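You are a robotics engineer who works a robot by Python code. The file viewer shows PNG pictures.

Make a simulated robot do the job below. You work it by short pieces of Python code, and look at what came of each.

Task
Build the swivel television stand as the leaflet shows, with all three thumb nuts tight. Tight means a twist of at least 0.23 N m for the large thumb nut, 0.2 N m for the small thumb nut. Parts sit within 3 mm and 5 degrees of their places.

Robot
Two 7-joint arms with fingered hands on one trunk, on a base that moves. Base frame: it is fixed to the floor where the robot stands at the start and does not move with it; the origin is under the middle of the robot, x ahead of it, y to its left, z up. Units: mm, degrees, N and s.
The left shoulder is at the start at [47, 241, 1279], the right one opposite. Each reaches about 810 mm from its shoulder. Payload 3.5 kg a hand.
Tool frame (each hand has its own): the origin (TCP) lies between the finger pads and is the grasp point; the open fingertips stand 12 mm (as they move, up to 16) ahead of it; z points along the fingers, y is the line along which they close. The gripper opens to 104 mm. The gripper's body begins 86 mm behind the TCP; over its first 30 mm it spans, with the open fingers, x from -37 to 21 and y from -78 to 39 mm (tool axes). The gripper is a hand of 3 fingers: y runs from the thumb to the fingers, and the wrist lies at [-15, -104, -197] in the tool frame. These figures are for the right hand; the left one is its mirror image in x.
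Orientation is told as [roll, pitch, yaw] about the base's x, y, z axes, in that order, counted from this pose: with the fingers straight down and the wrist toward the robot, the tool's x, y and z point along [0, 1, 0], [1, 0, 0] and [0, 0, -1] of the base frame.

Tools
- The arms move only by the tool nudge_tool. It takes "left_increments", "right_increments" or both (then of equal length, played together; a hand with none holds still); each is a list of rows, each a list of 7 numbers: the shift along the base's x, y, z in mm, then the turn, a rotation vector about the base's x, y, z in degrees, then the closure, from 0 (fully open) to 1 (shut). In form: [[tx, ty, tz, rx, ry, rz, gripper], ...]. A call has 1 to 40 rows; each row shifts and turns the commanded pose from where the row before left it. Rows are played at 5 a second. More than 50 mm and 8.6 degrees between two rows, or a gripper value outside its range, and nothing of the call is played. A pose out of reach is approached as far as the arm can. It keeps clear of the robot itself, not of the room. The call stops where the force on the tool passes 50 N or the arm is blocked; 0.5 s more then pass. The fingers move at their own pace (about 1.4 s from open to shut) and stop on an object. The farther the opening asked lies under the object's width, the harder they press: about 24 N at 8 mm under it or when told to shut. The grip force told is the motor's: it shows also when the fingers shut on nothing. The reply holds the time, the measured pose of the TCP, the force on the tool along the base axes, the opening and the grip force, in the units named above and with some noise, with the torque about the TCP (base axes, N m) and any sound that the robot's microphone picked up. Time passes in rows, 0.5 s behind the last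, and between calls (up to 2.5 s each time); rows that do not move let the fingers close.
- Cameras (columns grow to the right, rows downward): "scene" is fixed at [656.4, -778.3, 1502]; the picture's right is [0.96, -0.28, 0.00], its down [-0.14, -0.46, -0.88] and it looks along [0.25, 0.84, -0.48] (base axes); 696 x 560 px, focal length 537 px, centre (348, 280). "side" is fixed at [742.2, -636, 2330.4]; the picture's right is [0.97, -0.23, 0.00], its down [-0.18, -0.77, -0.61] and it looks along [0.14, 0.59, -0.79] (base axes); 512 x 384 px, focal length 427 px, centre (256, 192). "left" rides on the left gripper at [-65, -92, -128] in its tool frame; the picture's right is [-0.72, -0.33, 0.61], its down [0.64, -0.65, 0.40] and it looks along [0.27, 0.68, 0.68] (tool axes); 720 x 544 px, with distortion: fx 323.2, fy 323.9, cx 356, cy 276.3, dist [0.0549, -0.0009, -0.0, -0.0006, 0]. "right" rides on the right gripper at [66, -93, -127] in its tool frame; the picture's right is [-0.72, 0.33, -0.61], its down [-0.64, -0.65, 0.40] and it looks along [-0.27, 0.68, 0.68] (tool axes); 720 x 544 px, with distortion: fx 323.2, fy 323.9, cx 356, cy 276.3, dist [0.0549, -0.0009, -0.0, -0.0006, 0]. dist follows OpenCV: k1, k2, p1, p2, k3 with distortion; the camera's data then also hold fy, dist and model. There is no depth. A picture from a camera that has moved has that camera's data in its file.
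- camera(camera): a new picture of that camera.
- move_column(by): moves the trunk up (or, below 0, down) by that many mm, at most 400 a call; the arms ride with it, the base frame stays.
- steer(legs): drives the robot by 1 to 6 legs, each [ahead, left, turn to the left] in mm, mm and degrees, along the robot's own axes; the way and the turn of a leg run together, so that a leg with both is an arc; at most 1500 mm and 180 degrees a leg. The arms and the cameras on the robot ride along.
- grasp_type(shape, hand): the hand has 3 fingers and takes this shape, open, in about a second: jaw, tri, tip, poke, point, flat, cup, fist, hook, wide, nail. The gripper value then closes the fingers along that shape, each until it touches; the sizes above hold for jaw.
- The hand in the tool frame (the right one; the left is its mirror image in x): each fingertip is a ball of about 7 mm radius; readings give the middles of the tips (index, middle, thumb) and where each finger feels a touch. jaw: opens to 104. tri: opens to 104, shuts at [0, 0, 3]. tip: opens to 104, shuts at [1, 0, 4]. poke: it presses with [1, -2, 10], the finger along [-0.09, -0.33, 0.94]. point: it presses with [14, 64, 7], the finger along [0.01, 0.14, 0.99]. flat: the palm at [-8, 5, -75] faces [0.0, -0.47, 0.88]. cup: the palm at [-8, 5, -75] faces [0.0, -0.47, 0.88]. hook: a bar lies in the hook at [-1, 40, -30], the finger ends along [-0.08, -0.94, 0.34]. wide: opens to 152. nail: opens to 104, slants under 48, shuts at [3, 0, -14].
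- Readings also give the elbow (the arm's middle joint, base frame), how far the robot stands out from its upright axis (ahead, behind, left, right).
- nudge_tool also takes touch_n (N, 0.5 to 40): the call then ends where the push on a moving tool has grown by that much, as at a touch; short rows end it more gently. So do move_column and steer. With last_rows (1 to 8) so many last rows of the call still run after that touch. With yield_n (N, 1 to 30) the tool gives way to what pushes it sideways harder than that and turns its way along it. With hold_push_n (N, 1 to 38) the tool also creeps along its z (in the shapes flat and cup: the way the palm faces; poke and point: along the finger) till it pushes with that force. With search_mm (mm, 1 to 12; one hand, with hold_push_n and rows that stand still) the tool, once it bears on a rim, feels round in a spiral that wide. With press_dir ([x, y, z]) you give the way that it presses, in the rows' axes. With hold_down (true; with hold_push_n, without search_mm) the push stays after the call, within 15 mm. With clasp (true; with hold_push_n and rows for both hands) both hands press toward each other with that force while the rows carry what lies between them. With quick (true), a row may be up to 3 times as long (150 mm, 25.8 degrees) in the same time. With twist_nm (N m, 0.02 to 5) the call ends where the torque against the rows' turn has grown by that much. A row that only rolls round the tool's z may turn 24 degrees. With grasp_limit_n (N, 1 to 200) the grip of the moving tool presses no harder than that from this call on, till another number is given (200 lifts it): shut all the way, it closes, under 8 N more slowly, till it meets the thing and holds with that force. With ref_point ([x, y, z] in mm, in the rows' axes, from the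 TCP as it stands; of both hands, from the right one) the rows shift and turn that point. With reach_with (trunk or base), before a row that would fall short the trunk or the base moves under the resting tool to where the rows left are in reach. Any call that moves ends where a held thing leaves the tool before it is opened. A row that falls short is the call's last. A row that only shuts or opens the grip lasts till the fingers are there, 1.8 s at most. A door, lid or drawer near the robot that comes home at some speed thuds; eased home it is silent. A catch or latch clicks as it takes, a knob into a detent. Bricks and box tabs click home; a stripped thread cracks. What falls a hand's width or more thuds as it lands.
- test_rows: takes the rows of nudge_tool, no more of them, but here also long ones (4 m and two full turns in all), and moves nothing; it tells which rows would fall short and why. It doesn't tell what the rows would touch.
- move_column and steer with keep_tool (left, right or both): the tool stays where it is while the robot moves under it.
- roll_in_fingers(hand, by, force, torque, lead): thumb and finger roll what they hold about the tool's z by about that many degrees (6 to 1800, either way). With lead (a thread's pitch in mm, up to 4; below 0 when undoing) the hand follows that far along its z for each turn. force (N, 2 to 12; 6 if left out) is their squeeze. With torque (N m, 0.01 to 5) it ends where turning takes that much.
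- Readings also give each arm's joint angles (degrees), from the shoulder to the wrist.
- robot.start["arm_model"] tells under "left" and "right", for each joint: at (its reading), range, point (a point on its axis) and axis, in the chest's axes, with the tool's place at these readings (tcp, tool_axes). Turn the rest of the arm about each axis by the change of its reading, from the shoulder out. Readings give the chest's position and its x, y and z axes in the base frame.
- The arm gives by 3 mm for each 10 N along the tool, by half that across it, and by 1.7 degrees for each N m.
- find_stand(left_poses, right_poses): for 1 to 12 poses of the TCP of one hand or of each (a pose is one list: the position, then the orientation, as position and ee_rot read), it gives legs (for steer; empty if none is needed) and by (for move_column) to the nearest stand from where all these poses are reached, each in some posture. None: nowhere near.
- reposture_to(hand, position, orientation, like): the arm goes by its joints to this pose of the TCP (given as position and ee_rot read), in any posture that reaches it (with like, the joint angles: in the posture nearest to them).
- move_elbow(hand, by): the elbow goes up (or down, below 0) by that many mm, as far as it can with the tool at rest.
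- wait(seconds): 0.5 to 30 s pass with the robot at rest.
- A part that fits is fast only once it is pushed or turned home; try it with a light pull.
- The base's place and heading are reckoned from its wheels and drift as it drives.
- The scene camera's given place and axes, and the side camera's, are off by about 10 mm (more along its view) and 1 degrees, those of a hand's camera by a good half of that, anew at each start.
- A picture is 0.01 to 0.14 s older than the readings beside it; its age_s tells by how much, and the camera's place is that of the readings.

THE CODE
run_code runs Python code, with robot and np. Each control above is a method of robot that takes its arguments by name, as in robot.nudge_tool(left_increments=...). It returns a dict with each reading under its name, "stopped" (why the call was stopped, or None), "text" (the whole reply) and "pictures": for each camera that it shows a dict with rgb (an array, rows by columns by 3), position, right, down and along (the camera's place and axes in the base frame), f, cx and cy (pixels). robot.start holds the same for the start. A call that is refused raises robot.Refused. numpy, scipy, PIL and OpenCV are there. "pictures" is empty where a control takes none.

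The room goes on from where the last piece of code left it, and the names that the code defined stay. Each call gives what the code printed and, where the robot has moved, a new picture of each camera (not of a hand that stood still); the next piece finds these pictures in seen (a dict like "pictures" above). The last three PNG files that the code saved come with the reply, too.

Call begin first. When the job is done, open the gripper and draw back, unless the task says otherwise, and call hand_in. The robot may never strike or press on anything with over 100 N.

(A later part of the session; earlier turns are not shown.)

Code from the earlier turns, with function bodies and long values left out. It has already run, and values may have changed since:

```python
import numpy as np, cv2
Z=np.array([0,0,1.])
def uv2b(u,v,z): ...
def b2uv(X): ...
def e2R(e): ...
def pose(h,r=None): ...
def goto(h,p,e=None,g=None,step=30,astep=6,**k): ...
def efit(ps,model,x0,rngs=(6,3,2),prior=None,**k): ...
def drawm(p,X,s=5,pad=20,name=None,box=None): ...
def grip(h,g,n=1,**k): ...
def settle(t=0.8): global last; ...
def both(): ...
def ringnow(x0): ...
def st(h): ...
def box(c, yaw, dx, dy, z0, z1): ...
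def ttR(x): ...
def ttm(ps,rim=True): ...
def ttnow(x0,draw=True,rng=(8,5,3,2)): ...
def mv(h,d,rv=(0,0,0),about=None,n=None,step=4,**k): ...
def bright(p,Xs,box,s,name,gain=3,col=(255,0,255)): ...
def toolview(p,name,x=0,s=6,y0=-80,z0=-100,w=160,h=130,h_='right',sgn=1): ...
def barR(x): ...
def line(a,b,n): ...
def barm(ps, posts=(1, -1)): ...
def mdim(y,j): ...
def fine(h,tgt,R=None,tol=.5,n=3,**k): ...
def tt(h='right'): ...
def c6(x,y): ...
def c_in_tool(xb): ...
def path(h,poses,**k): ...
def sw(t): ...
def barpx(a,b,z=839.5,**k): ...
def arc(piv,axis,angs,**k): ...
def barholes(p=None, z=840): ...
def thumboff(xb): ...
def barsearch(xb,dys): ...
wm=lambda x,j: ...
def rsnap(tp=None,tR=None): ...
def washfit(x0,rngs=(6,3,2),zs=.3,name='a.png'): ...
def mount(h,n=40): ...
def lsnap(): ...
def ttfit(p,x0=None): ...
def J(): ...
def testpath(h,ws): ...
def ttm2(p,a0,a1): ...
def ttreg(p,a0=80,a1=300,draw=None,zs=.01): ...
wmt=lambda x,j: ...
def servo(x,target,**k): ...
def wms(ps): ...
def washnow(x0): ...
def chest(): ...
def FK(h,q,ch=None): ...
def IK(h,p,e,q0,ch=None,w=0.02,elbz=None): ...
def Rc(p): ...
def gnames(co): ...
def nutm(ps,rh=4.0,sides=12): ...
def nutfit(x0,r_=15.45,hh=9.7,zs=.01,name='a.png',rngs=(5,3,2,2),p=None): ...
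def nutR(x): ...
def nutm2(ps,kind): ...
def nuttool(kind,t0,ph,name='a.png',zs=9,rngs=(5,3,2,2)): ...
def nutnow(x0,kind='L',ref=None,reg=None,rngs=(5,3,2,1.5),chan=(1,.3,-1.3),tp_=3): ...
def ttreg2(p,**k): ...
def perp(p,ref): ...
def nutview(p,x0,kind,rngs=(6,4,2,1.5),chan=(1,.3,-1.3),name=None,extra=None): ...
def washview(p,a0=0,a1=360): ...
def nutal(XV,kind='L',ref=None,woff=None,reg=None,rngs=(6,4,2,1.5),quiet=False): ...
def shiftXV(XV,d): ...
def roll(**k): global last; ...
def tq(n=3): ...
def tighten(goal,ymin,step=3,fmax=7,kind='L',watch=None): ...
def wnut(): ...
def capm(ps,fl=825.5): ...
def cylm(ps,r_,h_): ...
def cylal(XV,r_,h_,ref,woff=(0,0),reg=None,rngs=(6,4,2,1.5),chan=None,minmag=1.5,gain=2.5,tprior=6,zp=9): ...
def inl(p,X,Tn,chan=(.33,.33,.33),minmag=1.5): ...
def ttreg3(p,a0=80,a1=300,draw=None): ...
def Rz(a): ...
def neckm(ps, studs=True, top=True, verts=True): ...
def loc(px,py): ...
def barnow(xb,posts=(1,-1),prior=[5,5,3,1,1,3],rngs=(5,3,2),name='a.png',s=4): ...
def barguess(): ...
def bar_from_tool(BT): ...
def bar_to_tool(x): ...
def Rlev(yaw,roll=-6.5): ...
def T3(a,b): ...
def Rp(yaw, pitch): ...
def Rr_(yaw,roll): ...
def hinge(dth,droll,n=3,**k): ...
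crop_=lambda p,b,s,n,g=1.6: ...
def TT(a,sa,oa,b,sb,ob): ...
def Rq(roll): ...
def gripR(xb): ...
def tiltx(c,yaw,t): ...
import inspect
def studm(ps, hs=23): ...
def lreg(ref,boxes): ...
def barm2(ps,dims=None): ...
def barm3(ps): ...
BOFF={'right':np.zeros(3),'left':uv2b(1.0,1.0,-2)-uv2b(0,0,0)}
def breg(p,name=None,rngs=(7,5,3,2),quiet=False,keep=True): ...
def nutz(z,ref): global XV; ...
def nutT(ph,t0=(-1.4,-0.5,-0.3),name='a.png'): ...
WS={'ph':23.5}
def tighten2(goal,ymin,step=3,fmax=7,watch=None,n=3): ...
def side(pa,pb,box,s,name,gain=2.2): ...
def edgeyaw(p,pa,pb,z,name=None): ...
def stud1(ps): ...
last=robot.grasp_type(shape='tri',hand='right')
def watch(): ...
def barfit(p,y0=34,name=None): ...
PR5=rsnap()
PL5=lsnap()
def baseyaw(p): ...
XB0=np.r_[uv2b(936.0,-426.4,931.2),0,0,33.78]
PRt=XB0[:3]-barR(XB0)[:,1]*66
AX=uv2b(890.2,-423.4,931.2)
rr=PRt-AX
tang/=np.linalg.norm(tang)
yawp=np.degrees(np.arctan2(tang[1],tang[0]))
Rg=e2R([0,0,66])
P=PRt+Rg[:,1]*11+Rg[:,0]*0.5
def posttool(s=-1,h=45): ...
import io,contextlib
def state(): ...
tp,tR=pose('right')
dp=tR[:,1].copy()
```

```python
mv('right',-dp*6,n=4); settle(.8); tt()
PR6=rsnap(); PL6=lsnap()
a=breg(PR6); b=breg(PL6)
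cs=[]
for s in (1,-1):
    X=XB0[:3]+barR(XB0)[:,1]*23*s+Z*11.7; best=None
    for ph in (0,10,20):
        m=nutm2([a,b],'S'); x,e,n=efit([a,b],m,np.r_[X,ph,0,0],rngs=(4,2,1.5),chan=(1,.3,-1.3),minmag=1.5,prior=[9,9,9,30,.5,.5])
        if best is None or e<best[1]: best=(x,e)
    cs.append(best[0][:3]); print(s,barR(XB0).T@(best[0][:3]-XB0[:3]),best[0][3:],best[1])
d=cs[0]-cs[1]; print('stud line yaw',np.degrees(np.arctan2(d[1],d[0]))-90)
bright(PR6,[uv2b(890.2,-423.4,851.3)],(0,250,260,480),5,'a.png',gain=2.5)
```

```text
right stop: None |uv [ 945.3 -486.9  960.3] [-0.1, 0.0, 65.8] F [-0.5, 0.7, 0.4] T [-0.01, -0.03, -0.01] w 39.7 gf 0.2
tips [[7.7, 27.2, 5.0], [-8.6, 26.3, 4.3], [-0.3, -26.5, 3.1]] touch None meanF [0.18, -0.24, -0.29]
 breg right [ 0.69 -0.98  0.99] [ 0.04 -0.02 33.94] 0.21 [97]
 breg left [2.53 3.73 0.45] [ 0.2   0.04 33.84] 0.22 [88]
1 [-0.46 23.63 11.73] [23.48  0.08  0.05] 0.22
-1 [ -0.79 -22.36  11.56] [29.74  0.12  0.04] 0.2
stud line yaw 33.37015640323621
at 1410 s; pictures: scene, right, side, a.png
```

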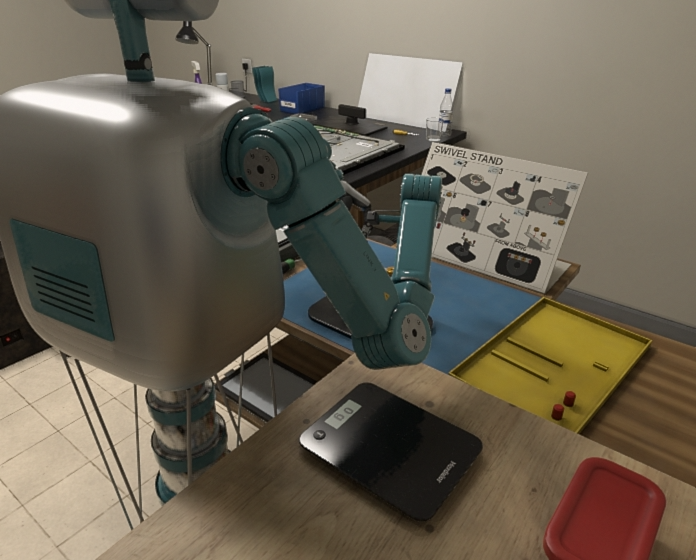

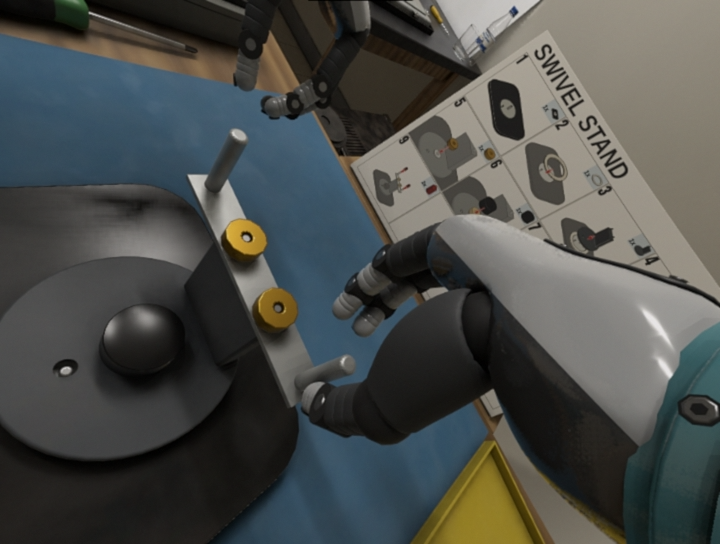

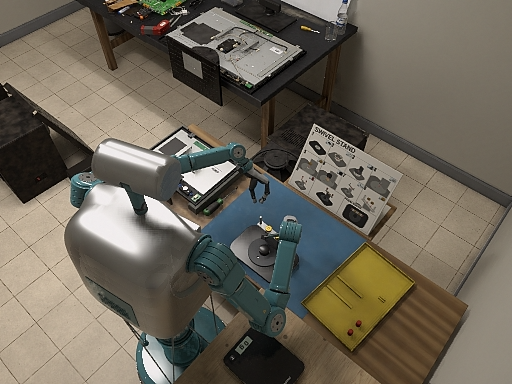

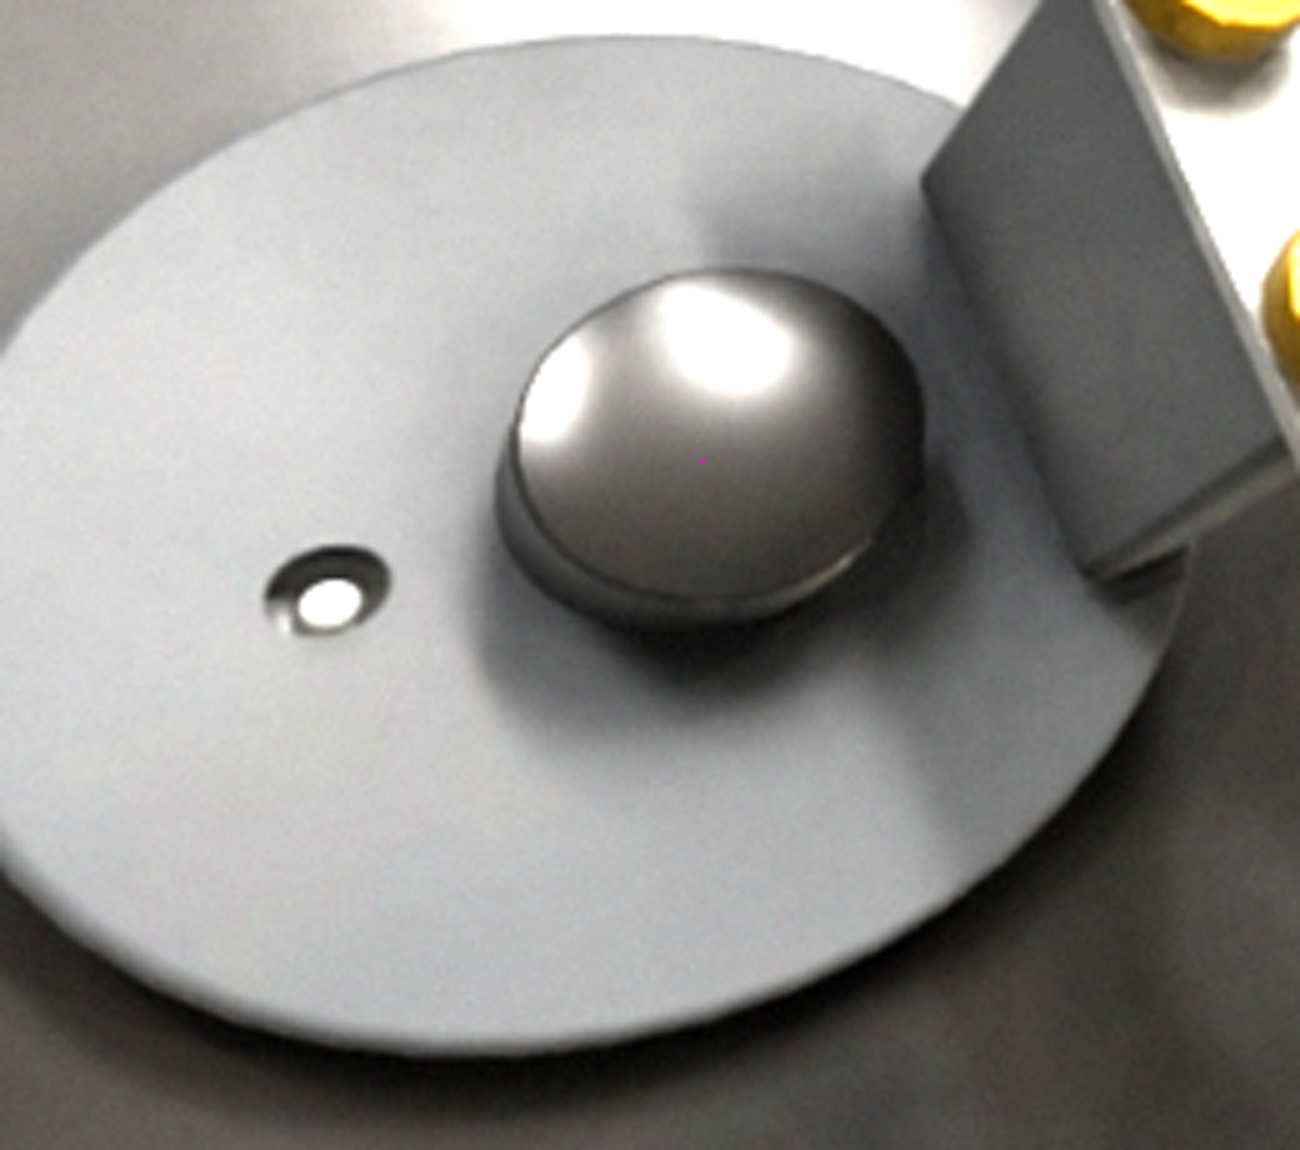

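```python
mv('right',dp*7,n=14,touch_n=2.0); settle(.6); tt()
for i in range(10):
    settle(1.5); F=np.array(last['right_mean force']); s=state(); print(F.round(1),'push %.1f'%(-F@dp),b2uv(pose('right')[0]),s)
    if -F@dp>6.8 or abs(s[2][0]-976.4)>1.2 or WS['by']>36.5: break
    mv('right',dp*0.45,quiet=True)
tt()
```

```text
right stop: stopped in row 14 (right hand): the force on the tool changed by as much as was asked; the |uv [ 948.5 -481.9  960.3] [-0.1, 0.1, 65.8] F [-1.5, -3.0, 0.8] T [-0.03, -0.01, 0.02] w 39.6 gf 0.1
tips [[7.7, 27.2, 5.0], [-8.6, 26.3, 4.3], [0.2, -27.6, 2.4]] touch [None, None, [0.3, -22.3, 3.0]] meanF [-0.82, -2.67, -0.37]
[-0.8 -3.5 -0.2] push 3.5 [ 948.07 -482.14  960.1 ] ('bar 33.88 base 36.74', 'edges', [976.5, 805.5, -553.0], 0.28)
[-1.3 -3.9  0.3] push 4.1 [ 948.83 -481.95  961.1 ] ('bar 33.86 base 36.66', 'edges', [976.6, 805.6, -553.0], 0.23)
[-2.2 -4.6 -0.2] push 5.1 [ 949.89 -483.21  959.9 ] ('bar 33.89 base 36.72', 'edges', [975.2, 803.9, -552.8], 0.27)
[-2.6 -5.7  0.4] push 6.2 [ 949.55 -483.34  959.7 ] ('bar 33.90 base 36.75', 'edges', [975.2, 803.9, -552.8], 0.28)
[-3.1 -7.   0.9] push 7.6 [ 949.68 -482.82  959.7 ] ('bar 33.91 base 36.69', 'edges', [975.2, 803.9, -552.9], 0.31)
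tips [[7.7, 27.2, 5.0], [-8.6, 26.3, 4.3], [0.2, -27.6, 2.4]] touch [None, None, [-1.0, -23.2, 2.2]] meanF [-3.14, -6.95, 0.86]
at 1423 s; pictures: scene, right, side
```

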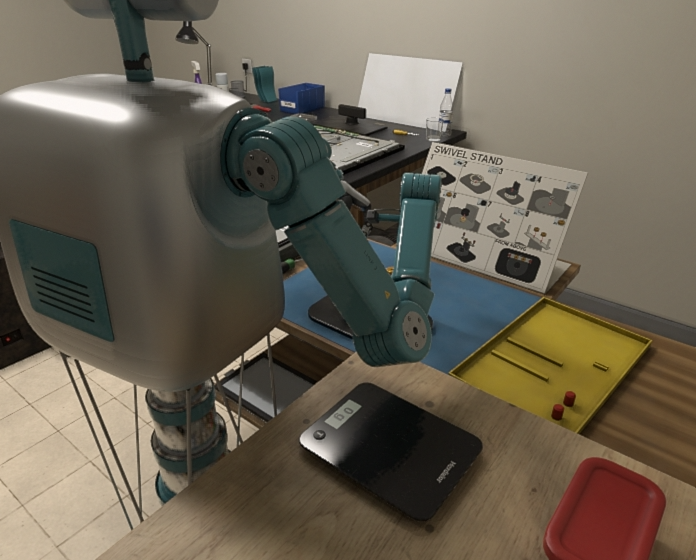

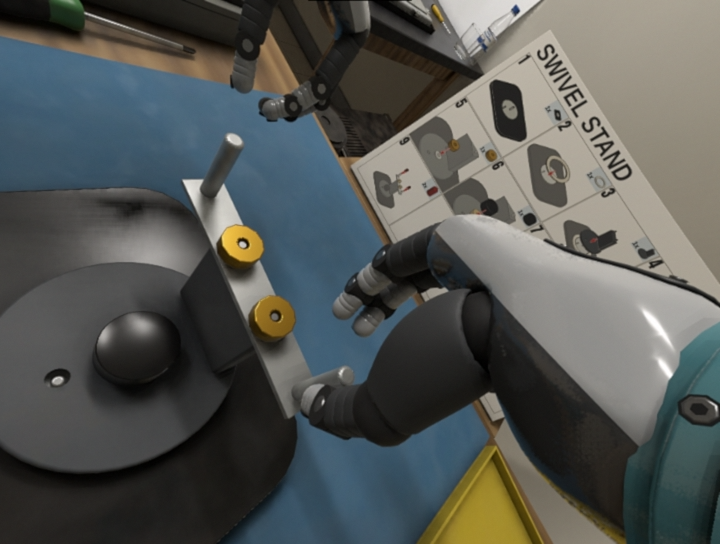

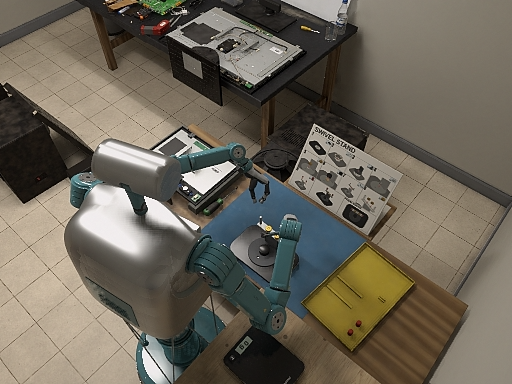

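```python
for i in range(3):
    settle(5); F=np.array(last['right_mean force']); s=state(); print(F.round(1),'push %.1f'%(-F@dp),b2uv(pose('right')[0]),s)
mv('right',-dp*7,n=6); settle(.8); tt(); print(state())
PL7=lsnap(); side(PL6,PL7,(470,150,720,544),3,'a.png')
```

```text
[-3.1 -7.4  0.6] push 8.0 [ 949.76 -482.88  959.7 ] ('bar 34.14 base 36.90', 'edges', [975.8, 804.2, -553.1], 0.23)
[-2.6 -6.6  0.5] push 7.1 [ 949.96 -482.77  959.7 ] ('bar 34.15 base 36.94', 'edges', [975.8, 804.2, -553.1], 0.24)
[-2.7 -6.3  0.4] push 6.9 [ 950.1  -482.75  959.8 ] ('bar 34.16 base 36.93', 'edges', [975.8, 804.1, -553.1], 0.23)
right stop: None |uv [ 944.8 -485.3  960.4] [0.0, 0.1, 65.8] F [-0.7, -1.3, -0.8] T [0.02, 0.0, 0.03] w 37.9 gf 0.0
tips [[7.7, 27.2, 5.0], [-8.6, 26.3, 4.3], [-0.3, -28.0, 3.8]] touch None meanF [-0.01, -0.1, -0.03]
('bar 34.08 base 37.01', 'edges', [975.5, 803.8, -552.4], 0.24)
at 1441 s; pictures: scene, right, side, a.png
```

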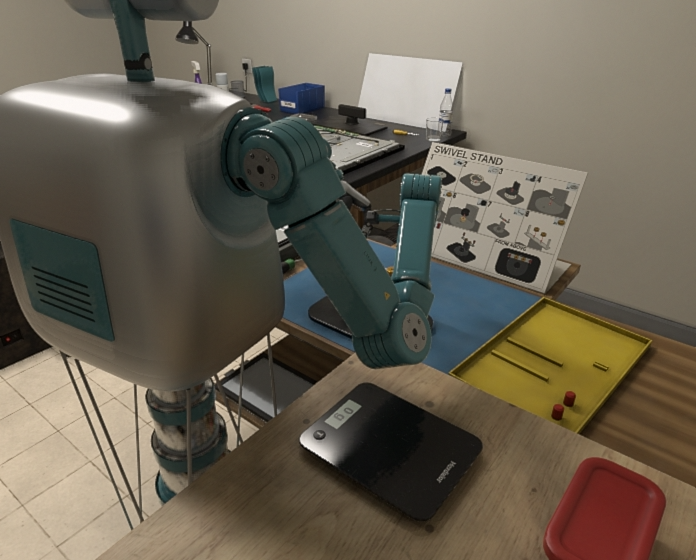

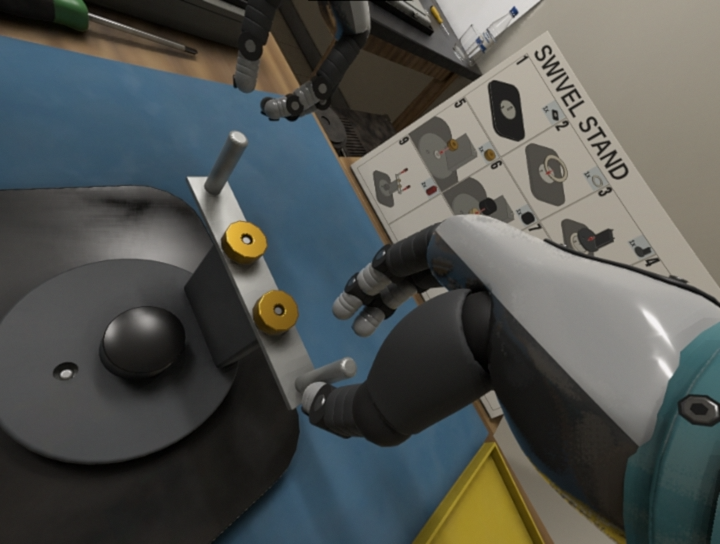

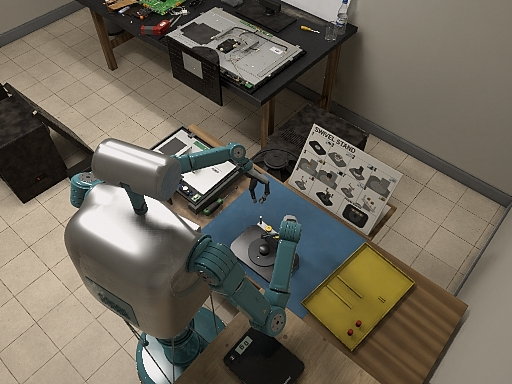

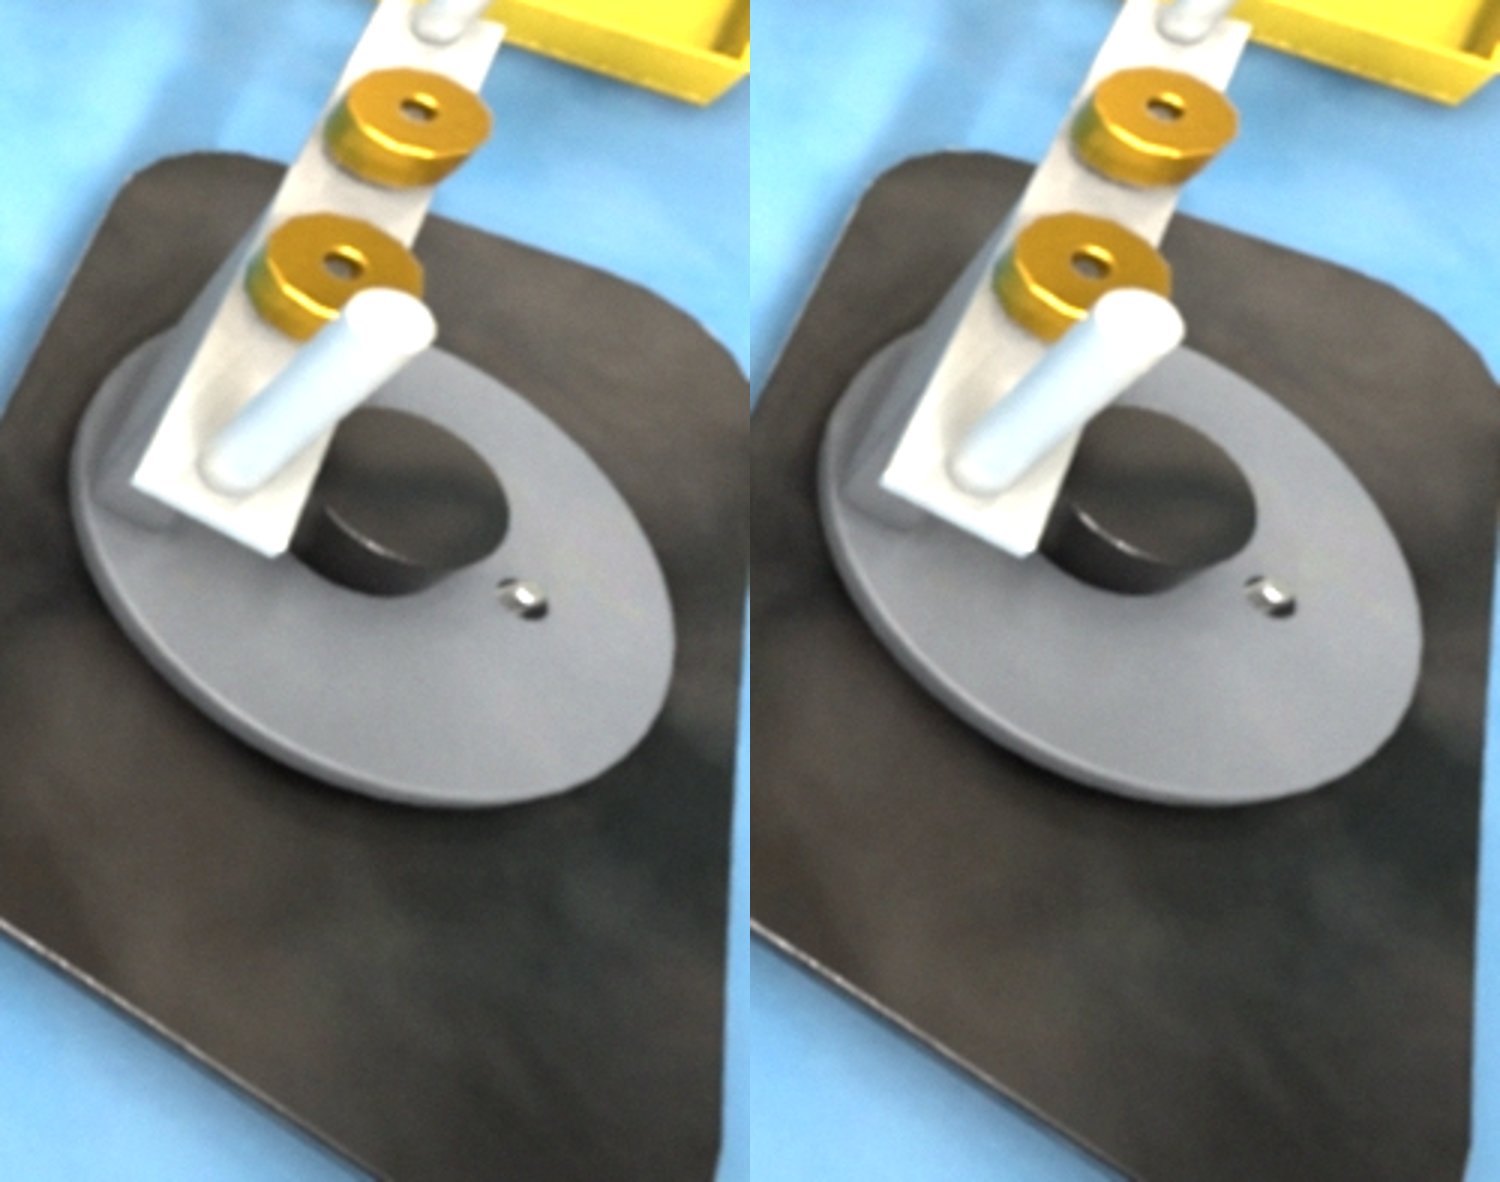

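```python
mv('right',-dp*3,n=2); mv('right',(0,0,42),n=8,touch_n=3)
XB0=np.r_[uv2b(936.3,-426.2,931.2),0,0,34.1]
NREF=XB0[:3]+barR(XB0)@np.array([-0.79,-22.4,9.0])
goto('right',np.r_[NREF[:2],998],[0,0,45],step=8,astep=3); 
goto('right',np.r_[NREF[:2],956],[0,0,45],step=6,touch_n=3); settle(.8); J()
x=nutT(30,t0=(-1.4,1,15))
```

```text
right stop: None |uv [ 942.9 -487.8  961. ] [0.0, 0.1, 65.8] F [0.9, 0.8, -0.4] T [-0.03, 0.01, 0.02] w 39.7 gf 0.1
right stop: None |uv [ 942.5 -487.2 1001.6] [0.0, 0.1, 65.8] F [0.4, -1.1, -0.4] T [-0.02, -0.01, 0.01] w 39.7 gf 0.1
right stop: None |uv [ 935.3 -447.8  998.9] [0.1, 0.1, 45.3] F [-0.2, -0.1, 0.4] T [0.02, 0.03, -0.03] w 39.7 gf 0.0
right stop: None |uv [ 935.1 -447.5  955.1] [0.1, 0.1, 44.8] F [0.0, -0.5, 0.1] T [-0.01, 0.04, 0.04] w 39.7 gf 0.2
elbow [ 641. -616. 1005.] [5.5, 24.8, -7.4, 133.4, 14.4, -93.4, 23.3]
nut tool [-1.79  2.76 15.35] ph 29.8 0.1 [64] | by bar [ 0.18  0.33 11.06]
at 1448 s; pictures: scene, right, side, a.png
```

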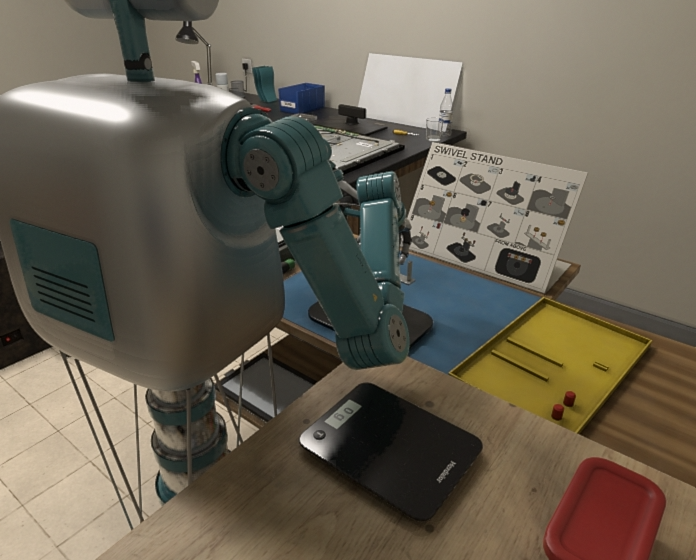

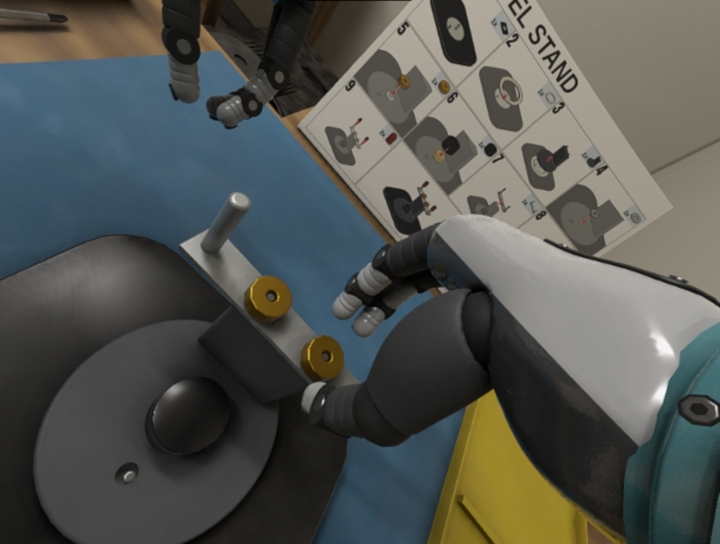

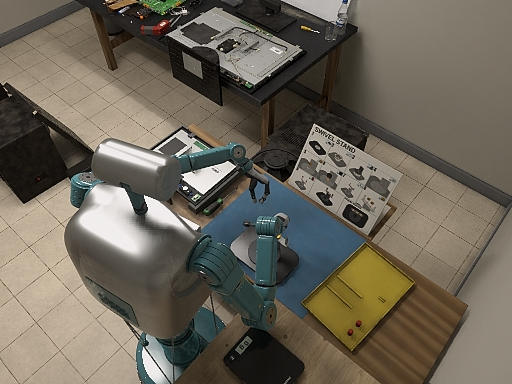

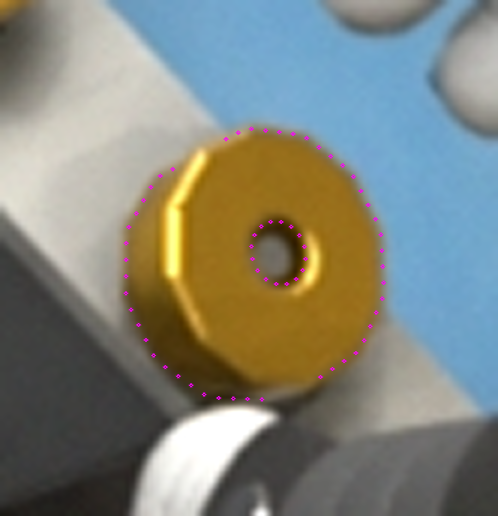

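```python
tp,tR=pose('right'); mv('right',tR[:,0]*0.7+tR[:,1]*1.6,n=2)
mv('right',(0,0,-14.5),n=8,touch_n=2.5); settle(.8); x=nutT(30)
grip('right',1.0,1,grasp_limit_n=8); grip('right',1.0,3,grasp_limit_n=20); tt()
rr=NREF-AX; rr[2]=0; tang=np.cross(Z,rr); tang/=np.linalg.norm(tang)
def creep(n,Ft,Tz=0.0,dt=2.0,goal=0.3):
    for i in range(n):
        settle(dt); F=np.array(last['right_mean force']); T=np.array(last['right_wrist_torque']); s=state()
        rel=float(s[0].split()[1])-float(s[0].split()[3])
        print('F',F.round(1),'push %.1f'%(-F@tang),'Tz',T[2],'yaw',last['right_ee_rot'][2],s[0],'rel %.2f'%rel,s[2])
        if rel>goal: break
        e=F+tang*Ft; e[2]=0
        d=np.clip(e*0.13,-.5,.5); rz=float(np.clip((T[2]-Tz)*25,-1.5,1.5)) if abs(T[2]-Tz)>0.035 else 0
        if np.linalg.norm(e)>0.7 or rz: mv('right',d,rv=(0,0,rz),quiet=True)
WS['by']=34.1
creep(12,4.5)
```

```text
right stop: None |uv [ 937.6 -447.9  955.6] [0.1, 0.1, 44.8] F [-0.2, 0.5, -0.5] T [0.01, 0.01, 0.01] w 39.7 gf 0.1
right stop: None |uv [ 937.1 -448.4  940.5] [0.1, 0.1, 44.8] F [0.7, 0.2, 0.4] T [0.02, 0.0, -0.01] w 39.7 gf 0.0
nut tool [-2.72  1.13  0.64] ph 30.1 0.11 [64] | by bar [-0.85 -1.63 -3.6 ]
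right stop: None |uv [ 937.8 -448.2  941. ] [0.1, 0.0, 44.8] F [1.5, 1.8, 2.3] T [-0.01, -0.03, 0.01] w 14.6 gf 6.7
right stop: None |uv [ 937.5 -448.5  940.5] [0.1, 0.1, 44.8] F [1.5, 1.0, 0.0] T [0.02, -0.02, 0.0] w 14.7 gf 20.2
tips [[8.9, 11.7, 3.7], [-8.2, 13.5, 3.9], [0.2, -17.5, 3.2]] touch [[7.3, 8.0, 3.4], [-6.4, 9.7, 4.1], [0.4, -12.5, 3.9]] meanF [1.22, 1.0, 0.11]
F [1.6 0.7 0.1] push -0.5 Tz -0.02 yaw 44.8 bar 34.08 base 37.10 rel -3.02 [975.6, 803.4, -554.0]
F [1.4 0.6 0. ] push -0.5 Tz -0.02 yaw 44.8 bar 34.09 base 37.08 rel -2.99 [975.6, 803.4, -554.0]
F [ 1.3 -0.8  0.2] push 0.9 Tz -0.02 yaw 44.8 bar 34.22 base 37.14 rel -2.92 [975.8, 803.6, -554.3]
F [ 1.8 -1.8  0.2] push 2.0 Tz 0.0 yaw 44.8 bar 34.27 base 37.18 rel -2.91 [975.8, 803.5, -554.3]
Traceback (most recent call last):
  File "code253", line 7, in creep
    settle(dt); F=np.array(last['right_mean force']); T=np.array(last['right_wrist_torque']); s=state()
                                                                                                ~~~~~^^
  File "code248", line 6, in state
    x,e,n=efit([p],barm3([p]),x0,rngs=(5,3,2),prior=[3,3,3,.3,.3,2]); WS['by']=x[5]
          ~~~~^^^^^^^^^^^^^^^^^^^^^^^^^^^^^^^^^^^^^^^^^^^^^^^^^^^^^^
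  File "code19", line 40, in efit
    s=least_squares(f,x,loss='cauchy',f_scale=.4); x=s.x
  File "code19", line 37, in f
    r=[(((proj(p,model(x,j)[0])-q)*n).sum(1))[ok] for j,(p,(n,q,ok)) in enumerate(zip(ps,data))]
          ~~~~~~~~~~~~~~~~~~~~~^~
ValueError: operands could not be broadcast together with shapes (100,2) (94,2)
at 1466 s; pictures: scene, right, side, a.png
```

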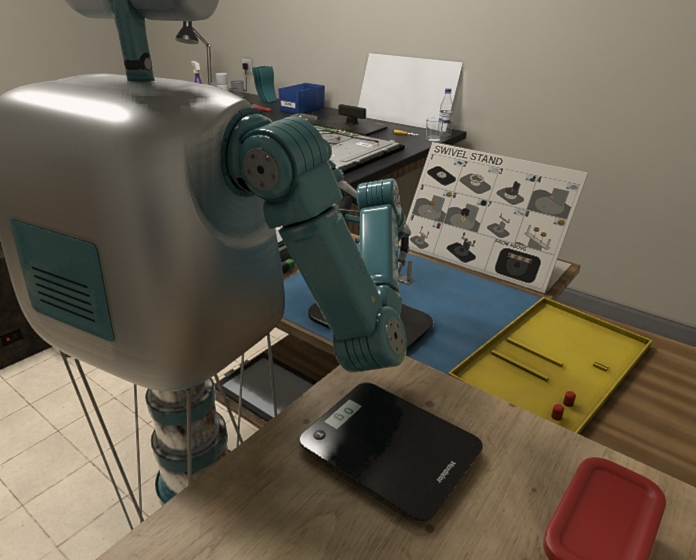

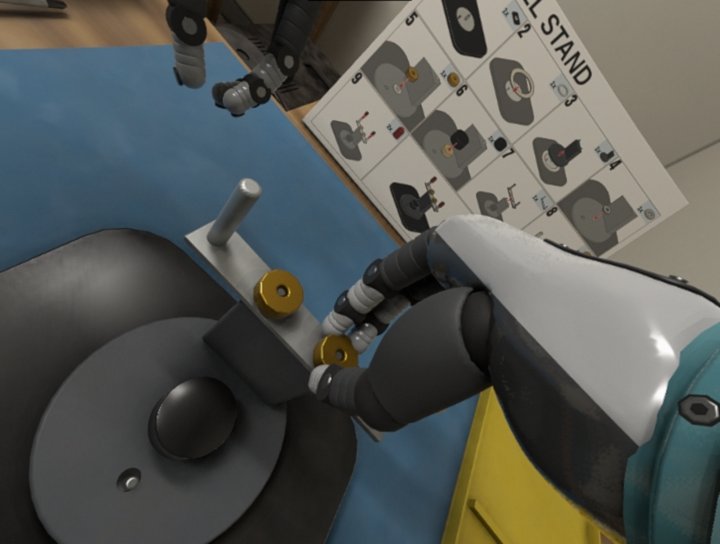

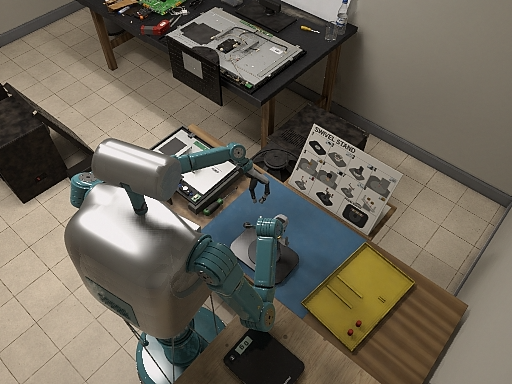

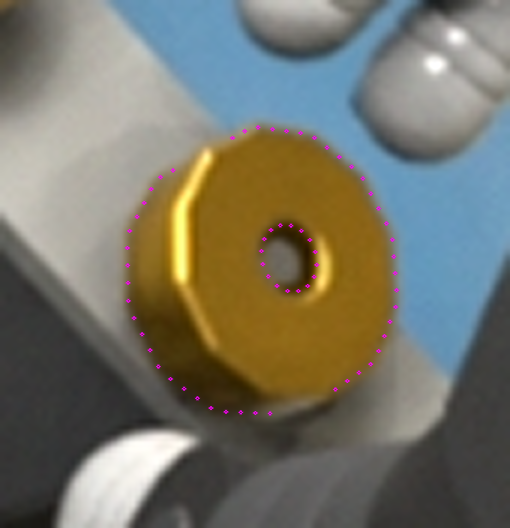

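```python
src=inspect.getsource(barm3).replace("if (cam-o)@ey*s<20:","if (cam-XB0[:3]-s*75*barR(XB0)[:,1])@barR(XB0)[:,1]*s<20:")
exec(src)
creep(12,4.5)
```

```text
F [ 1.3 -1.1  1.2] push 1.3 Tz 0.04 yaw 44.8 bar 34.28 base 37.15 rel -2.87 [975.7, 803.4, -554.3]
F [-0.4 -2.6  0.5] push 2.6 Tz -0.02 yaw 45.7 bar 34.37 base 37.09 rel -2.72 [976.0, 803.7, -554.6]
F [-0.6 -2.7  0.3] push 2.6 Tz 0.01 yaw 45.7 bar 34.41 base 37.07 rel -2.66 [976.0, 803.7, -554.6]
F [-0.8 -2.6  0.3] push 2.5 Tz -0.06 yaw 45.7 bar 34.54 base 37.13 rel -2.59 [976.0, 803.8, -554.5]
F [-0.7 -3.2  0.5] push 3.1 Tz 0.01 yaw 44.2 bar 34.60 base 37.14 rel -2.54 [976.0, 803.8, -554.6]
F [-0.8 -3.3  0.2] push 3.2 Tz 0.0 yaw 44.2 bar 34.66 base 37.10 rel -2.44 [976.0, 803.7, -554.6]
F [-1.1 -3.6  0.6] push 3.5 Tz -0.02 yaw 44.2 bar 34.66 base 37.14 rel -2.48 [976.0, 803.8, -554.6]
F [ 0.5 -4.1  0.4] push 4.1 Tz -0.02 yaw 44.2 bar 34.65 base 37.18 rel -2.53 [975.9, 803.4, -554.4]
F [ 0.7 -3.8  0.1] push 3.8 Tz 0.01 yaw 44.2 bar 34.66 base 37.14 rel -2.48 [975.9, 803.4, -554.4]
F [ 0.9 -3.7  0. ] push 3.8 Tz 0.01 yaw 44.2 bar 34.72 base 37.16 rel -2.44 [975.9, 803.5, -554.4]
F [ 0.8 -3.5 -0.2] push 3.6 Tz 0.01 yaw 44.2 bar 34.78 base 37.22 rel -2.44 [975.9, 803.5, -554.4]
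F [ 0.9 -3.9  0.3] push 4.0 Tz 0.0 yaw 44.3 bar 34.85 base 37.17 rel -2.32 [975.9, 803.5, -554.3]
at 1493 s; pictures: scene, side
```

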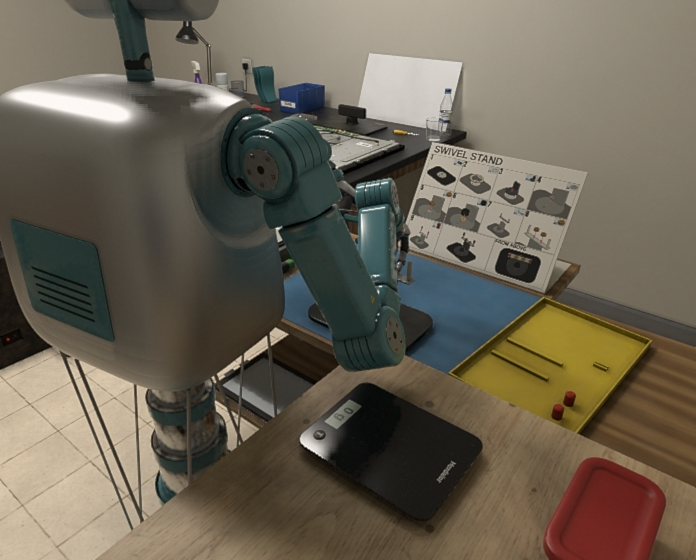

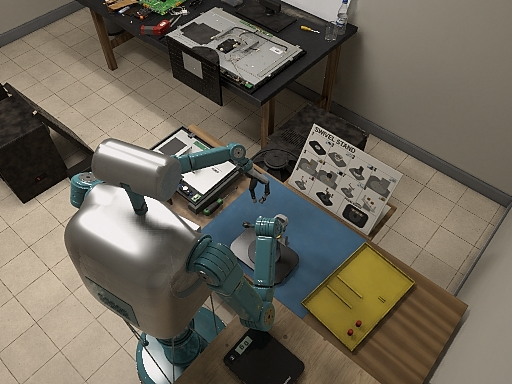

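```python
creep(22,5.0,dt=4.0,goal=0.15); tt()
```

```text
F [ 0.3 -3.4  0.2] push 3.4 Tz -0.01 yaw 44.2 bar 34.96 base 37.15 rel -2.19 [975.9, 803.5, -554.2]
F [-0.5 -3.4  0.3] push 3.3 Tz 0.01 yaw 44.3 bar 35.07 base 37.13 rel -2.06 [976.0, 803.8, -554.5]
F [ 0.9 -3.4  0.2] push 3.4 Tz 0.03 yaw 44.3 bar 35.19 base 37.14 rel -1.95 [976.0, 803.6, -554.3]
F [ 0.6 -2.9  0.1] push 2.9 Tz 0.02 yaw 44.3 bar 35.50 base 37.15 rel -1.65 [976.0, 803.7, -554.5]
F [-0.7 -3.   0.1] push 2.9 Tz 0.05 yaw 44.3 bar 35.63 base 37.12 rel -1.49 [976.1, 803.8, -554.5]
F [-0.2 -3.   0.1] push 2.9 Tz 0.0 yaw 45.3 bar 35.73 base 37.09 rel -1.36 [976.0, 803.8, -554.5]
F [-0.8 -2.8  0.1] push 2.7 Tz 0.03 yaw 45.3 bar 35.81 base 37.14 rel -1.33 [976.0, 803.7, -554.5]
F [ 0.5 -3.3  0.1] push 3.4 Tz -0.01 yaw 45.3 bar 35.91 base 37.19 rel -1.28 [976.0, 803.5, -554.2]
F [ 1.  -3.2  0.3] push 3.3 Tz 0.08 yaw 45.4 bar 35.99 base 37.20 rel -1.21 [976.0, 803.5, -554.2]
F [ 1.2 -3.8  0.1] push 3.9 Tz 0.06 yaw 46.8 bar 36.07 base 37.18 rel -1.11 [976.0, 803.5, -554.3]
F [ 0.3 -3.4 -0. ] push 3.4 Tz 0.0 yaw 48.3 bar 36.24 base 37.23 rel -0.99 [976.9, 804.5, -553.4]
F [ 0.  -2.9  0. ] push 2.9 Tz -0.05 yaw 48.3 bar 36.29 base 37.19 rel -0.90 [976.9, 804.5, -553.4]
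F [-1.2 -5.   0.2] push 4.8 Tz 0.0 yaw 47.3 bar 36.46 base 37.14 rel -0.68 [977.2, 804.7, -553.9]
F [-0.9 -4.6 -0.1] push 4.4 Tz -0.01 yaw 47.3 bar 36.60 base 37.07 rel -0.47 [977.1, 804.7, -553.7]
F [ 0.5 -3.8 -0.1] push 3.8 Tz 0.04 yaw 47.3 bar 36.74 base 37.18 rel -0.44 [976.9, 804.5, -553.5]
F [ 0.2 -3.1  0. ] push 3.1 Tz 0.04 yaw 48.5 bar 36.81 base 37.22 rel -0.41 [977.0, 804.5, -553.4]
F [-0.8 -3.6  0.4] push 3.4 Tz -0.04 yaw 49.1 bar 36.97 base 37.09 rel -0.12 [977.1, 804.7, -553.7]
F [ 0.5 -3.6  0.1] push 3.6 Tz -0.02 yaw 48.2 bar 37.09 base 37.22 rel -0.13 [976.9, 804.5, -553.5]
F [ 0.4 -3.6  0.1] push 3.7 Tz 0.03 yaw 48.2 bar 37.19 base 37.19 rel 0.00 [977.0, 804.5, -553.4]
F [ 0.8 -3.5 -0. ] push 3.5 Tz 0.04 yaw 48.2 bar 37.31 base 37.18 rel 0.13 [977.0, 804.5, -553.4]
F [-0.6 -3.4  0. ] push 3.3 Tz -0.01 yaw 49.2 bar 37.40 base 37.10 rel 0.30 [977.2, 804.8, -553.6]
tips [[7.4, 11.3, 4.0], [-8.5, 13.4, 4.0], [0.3, -17.9, 2.2]] touch [[5.8, 7.4, 4.2], [-8.0, 8.8, 4.3], [0.3, -12.8, 2.1]] meanF [-0.65, -3.42, 0.05]
at 1585 s; pictures: scene, right, side
```

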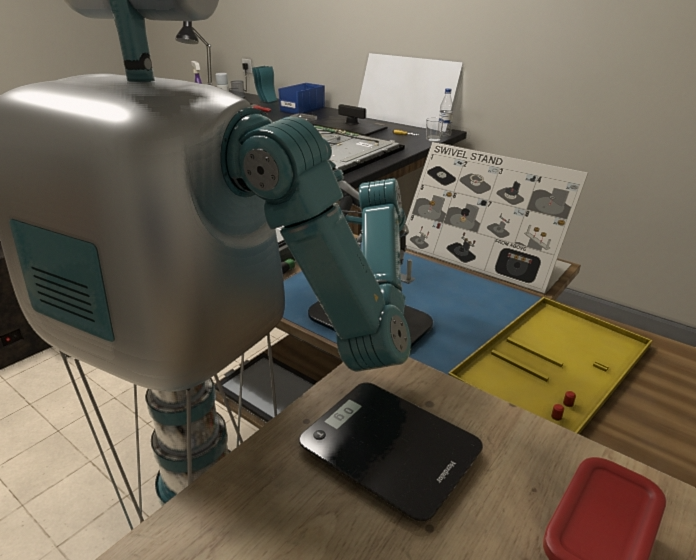

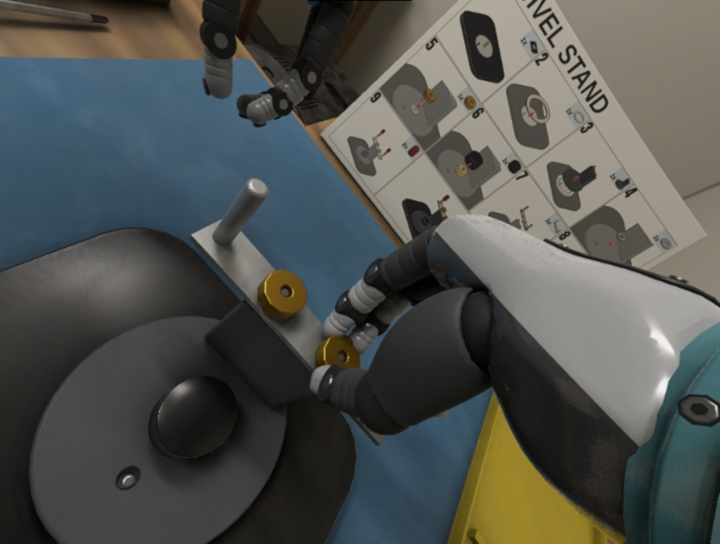

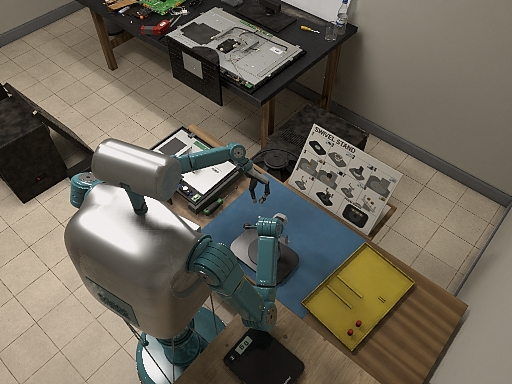

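```python
XBp=XB0.copy(); XB0=np.r_[AX+Rz(37.4-XBp[5])@(XBp[:3]-AX)+uv2b(.4,.3,0)-uv2b(0,0,0),0,0,37.4]
NREF=XB0[:3]+barR(XB0)@np.array([-0.79,-22.4,9.0])
def watch():
    p=lsnap(); x0=XB0.copy(); x0[:3]+=BOFF['left']
    x,e,n=efit([p],barm3([p]),x0,rngs=(5,3,2),prior=[3,3,3,.3,.3,2])
    Rr=barR(XB0)@barR(x).T; q=dict(p); q['position']=XB0[:3]+Rr@(p['position']-x[:3])
    for k in ('right','down','along'): q[k]=Rr@p[k]
    best=None
    for dp_ in (0,-4):
        xx,ax,e2,n=nutview(q,np.r_[NREF+uv2b(-1.7,-8.8,-4)-uv2b(0,0,0),WS['ph']+dp_,0,0],'S',rngs=(3,2,1.5))
        if best is None or e2<best[1]: best=(xx,e2)
    WS['ph']=best[0][3]
    return 'bar yaw %.2f'%x[5], 'nut ph %.1f (%.2f)'%(best[0][3],best[1])
WS['ph']=33.3; print(watch())
tighten2(0.225,28,step=2.5,watch=watch,n=3); T,F=tq(4); print(T[2],F,watch()); J()
```

```text
('bar yaw 37.40', 'nut ph 33.5 (0.12)')
yaw 46.7 Tz 0.027 F [-0.7 -3.2 -0.2] w 13.7 20.4 None [] ('bar yaw 37.41', 'nut ph 32.0 (0.11)')
yaw 44.4 Tz 0.050 F [-0.8 -3.4  0. ] w 13.7 19.8 None [] ('bar yaw 37.48', 'nut ph 31.5 (0.09)')
yaw 41.9 Tz 0.117 F [-0.7 -3.6 -0.1] w 14.2 19.9 None [] ('bar yaw 37.49', 'nut ph 31.7 (0.11)')
yaw 39.2 Tz 0.077 F [ 0.9 -4.7  0.1] w 11.6 20.2 None [] ('bar yaw 37.57', 'nut ph 30.8 (0.11)')
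yaw 37.0 Tz 0.080 F [ 0.7 -3.7  0.2] w 11.5 19.8 None [] ('bar yaw 37.58', 'nut ph 32.3 (0.11)')
yaw 34.6 Tz 0.137 F [-0.1 -1.1 -0. ] w 11.2 20.1 None [] ('bar yaw 37.51', 'nut ph 29.4 (0.11)')
yaw 32.1 Tz 0.203 F [-0.2 -0.9  0. ] w 11.6 19.7 None [] ('bar yaw 37.44', 'nut ph 30.6 (0.11)')
yaw 30.0 Tz 0.197 F [-0.2  0.1  0.2] w 11.7 19.7 None [] ('bar yaw 37.40', 'nut ph 30.2 (0.11)')
range end
0.22999999999999998 [ 0.03 -0.2   0.11] ('bar yaw 37.33', 'nut ph 30.1 (0.12)')
elbow [ 635. -580.  992.] [5.8, 18.1, -12.2, 131.4, -1.9, -96.9, 33.4]
at 1605 s; pictures: scene, right, side
```

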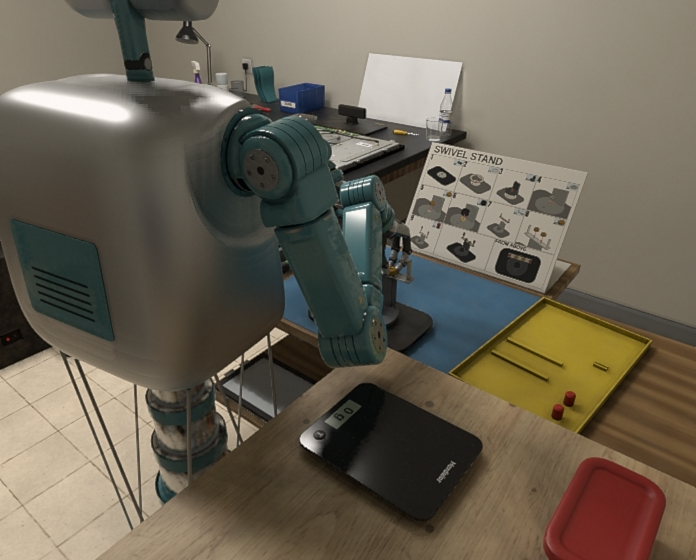

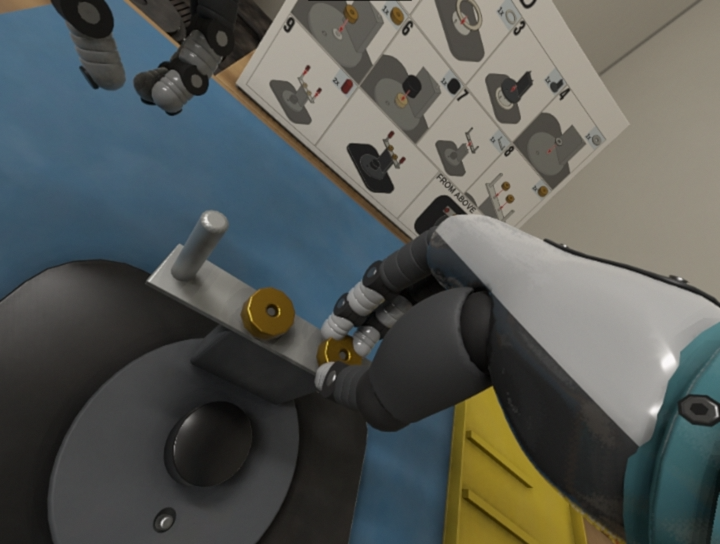

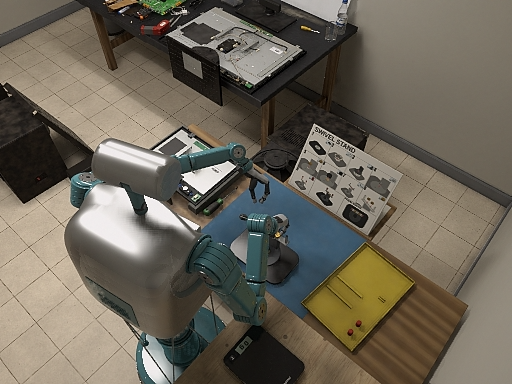

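```python
for i in range(5):
    mv('right',(0,0,0),rv=(0,0,3),n=2,quiet=True); T,F=tq(1); print(last['right_ee_rot'],T,F)
    if T[2]<0.06: break
grip('right',0.62,1); settle(.5); tt()
mv('right',(0,0,24),n=5)
goto('right',uv2b(965,-428,995),[0,0,38],step=8,astep=3); settle(.8)
print(state())
PR8=rsnap(); PL8=lsnap()
a=breg(PR8,'a.png'); b=breg(PL8)
cs=[]
for s in (1,-1):
    X=XB0[:3]+barR(XB0)[:,1]*23*s+Z*11.7; best=None
    for ph in (0,10,20):
        m=nutm2([a,b],'S'); x,e,n=efit([a,b],m,np.r_[X,ph,0,0],rngs=(4,2,1.5),chan=(1,.3,-1.3),minmag=1.5,prior=[9,9,9,30,.5,.5])
        if best is None or e<best[1]: best=(x,e)
    cs.append(best[0][:3]); print(s,barR(XB0).T@(best[0][:3]-XB0[:3]),(best[0][3]-XB0[5])%30,best[1])
d=cs[0]-cs[1]; print('stud line yaw',np.degrees(np.arctan2(d[1],d[0]))-90, 'before rel phases',(23.48-33.78)%30,(29.74-33.78)%30)
```

```text
[-0.2, -0.1, 32.5] [0.04 0.01 0.17] [ 0.78 -1.35  0.4 ]
[-0.2, -0.1, 35.4] [-0.01  0.04  0.08] [ 0.88 -2.81  0.31]
[-0.4, -0.1, 37.9] [ 0.02 -0.05  0.05] [ 3.59 -4.15  0.53]
right stop: None |uv [ 939.4 -444.8  941.2] [-0.3, -0.2, 38.0] F [-0.2, 0.5, 0.3] T [-0.02, 0.03, -0.02] w 40.8 gf 0.1
tips [[10.0, 26.9, 4.1], [-9.0, 26.9, 3.6], [0.2, -28.2, 3.7]] touch None meanF [-0.05, 0.0, -0.18]
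right stop: None |uv [ 938.5 -441.7  964. ] [-0.3, -0.2, 38.0] F [-0.2, 0.1, -0.1] T [-0.01, -0.01, -0.01] w 40.6 gf 0.1
right stop: None |uv [ 964.  -428.4  996.8] [0.1, 0.1, 38.5] F [1.0, -0.6, 0.4] T [0.02, 0.02, -0.01] w 40.6 gf 0.1
('bar 37.24 base 36.89', 'edges', [976.6, 804.2, -553.8], 0.31)
 breg right [-0.14  1.3   2.  ] [ 0.24 -0.   37.4 ] 0.22 [95]
 breg left [2.31 5.5  1.71] [ 0.16  0.02 37.25] 0.3 [85]
1 [-0.37 23.71 11.73] 5.348983669922916 0.2
-1 [ -0.81 -22.54  11.47] 21.68217539033982 0.22
stud line yaw 36.85343924922759 before rel phases 19.7 25.959999999999997
at 1615 s; pictures: scene, right, side, a.png
```

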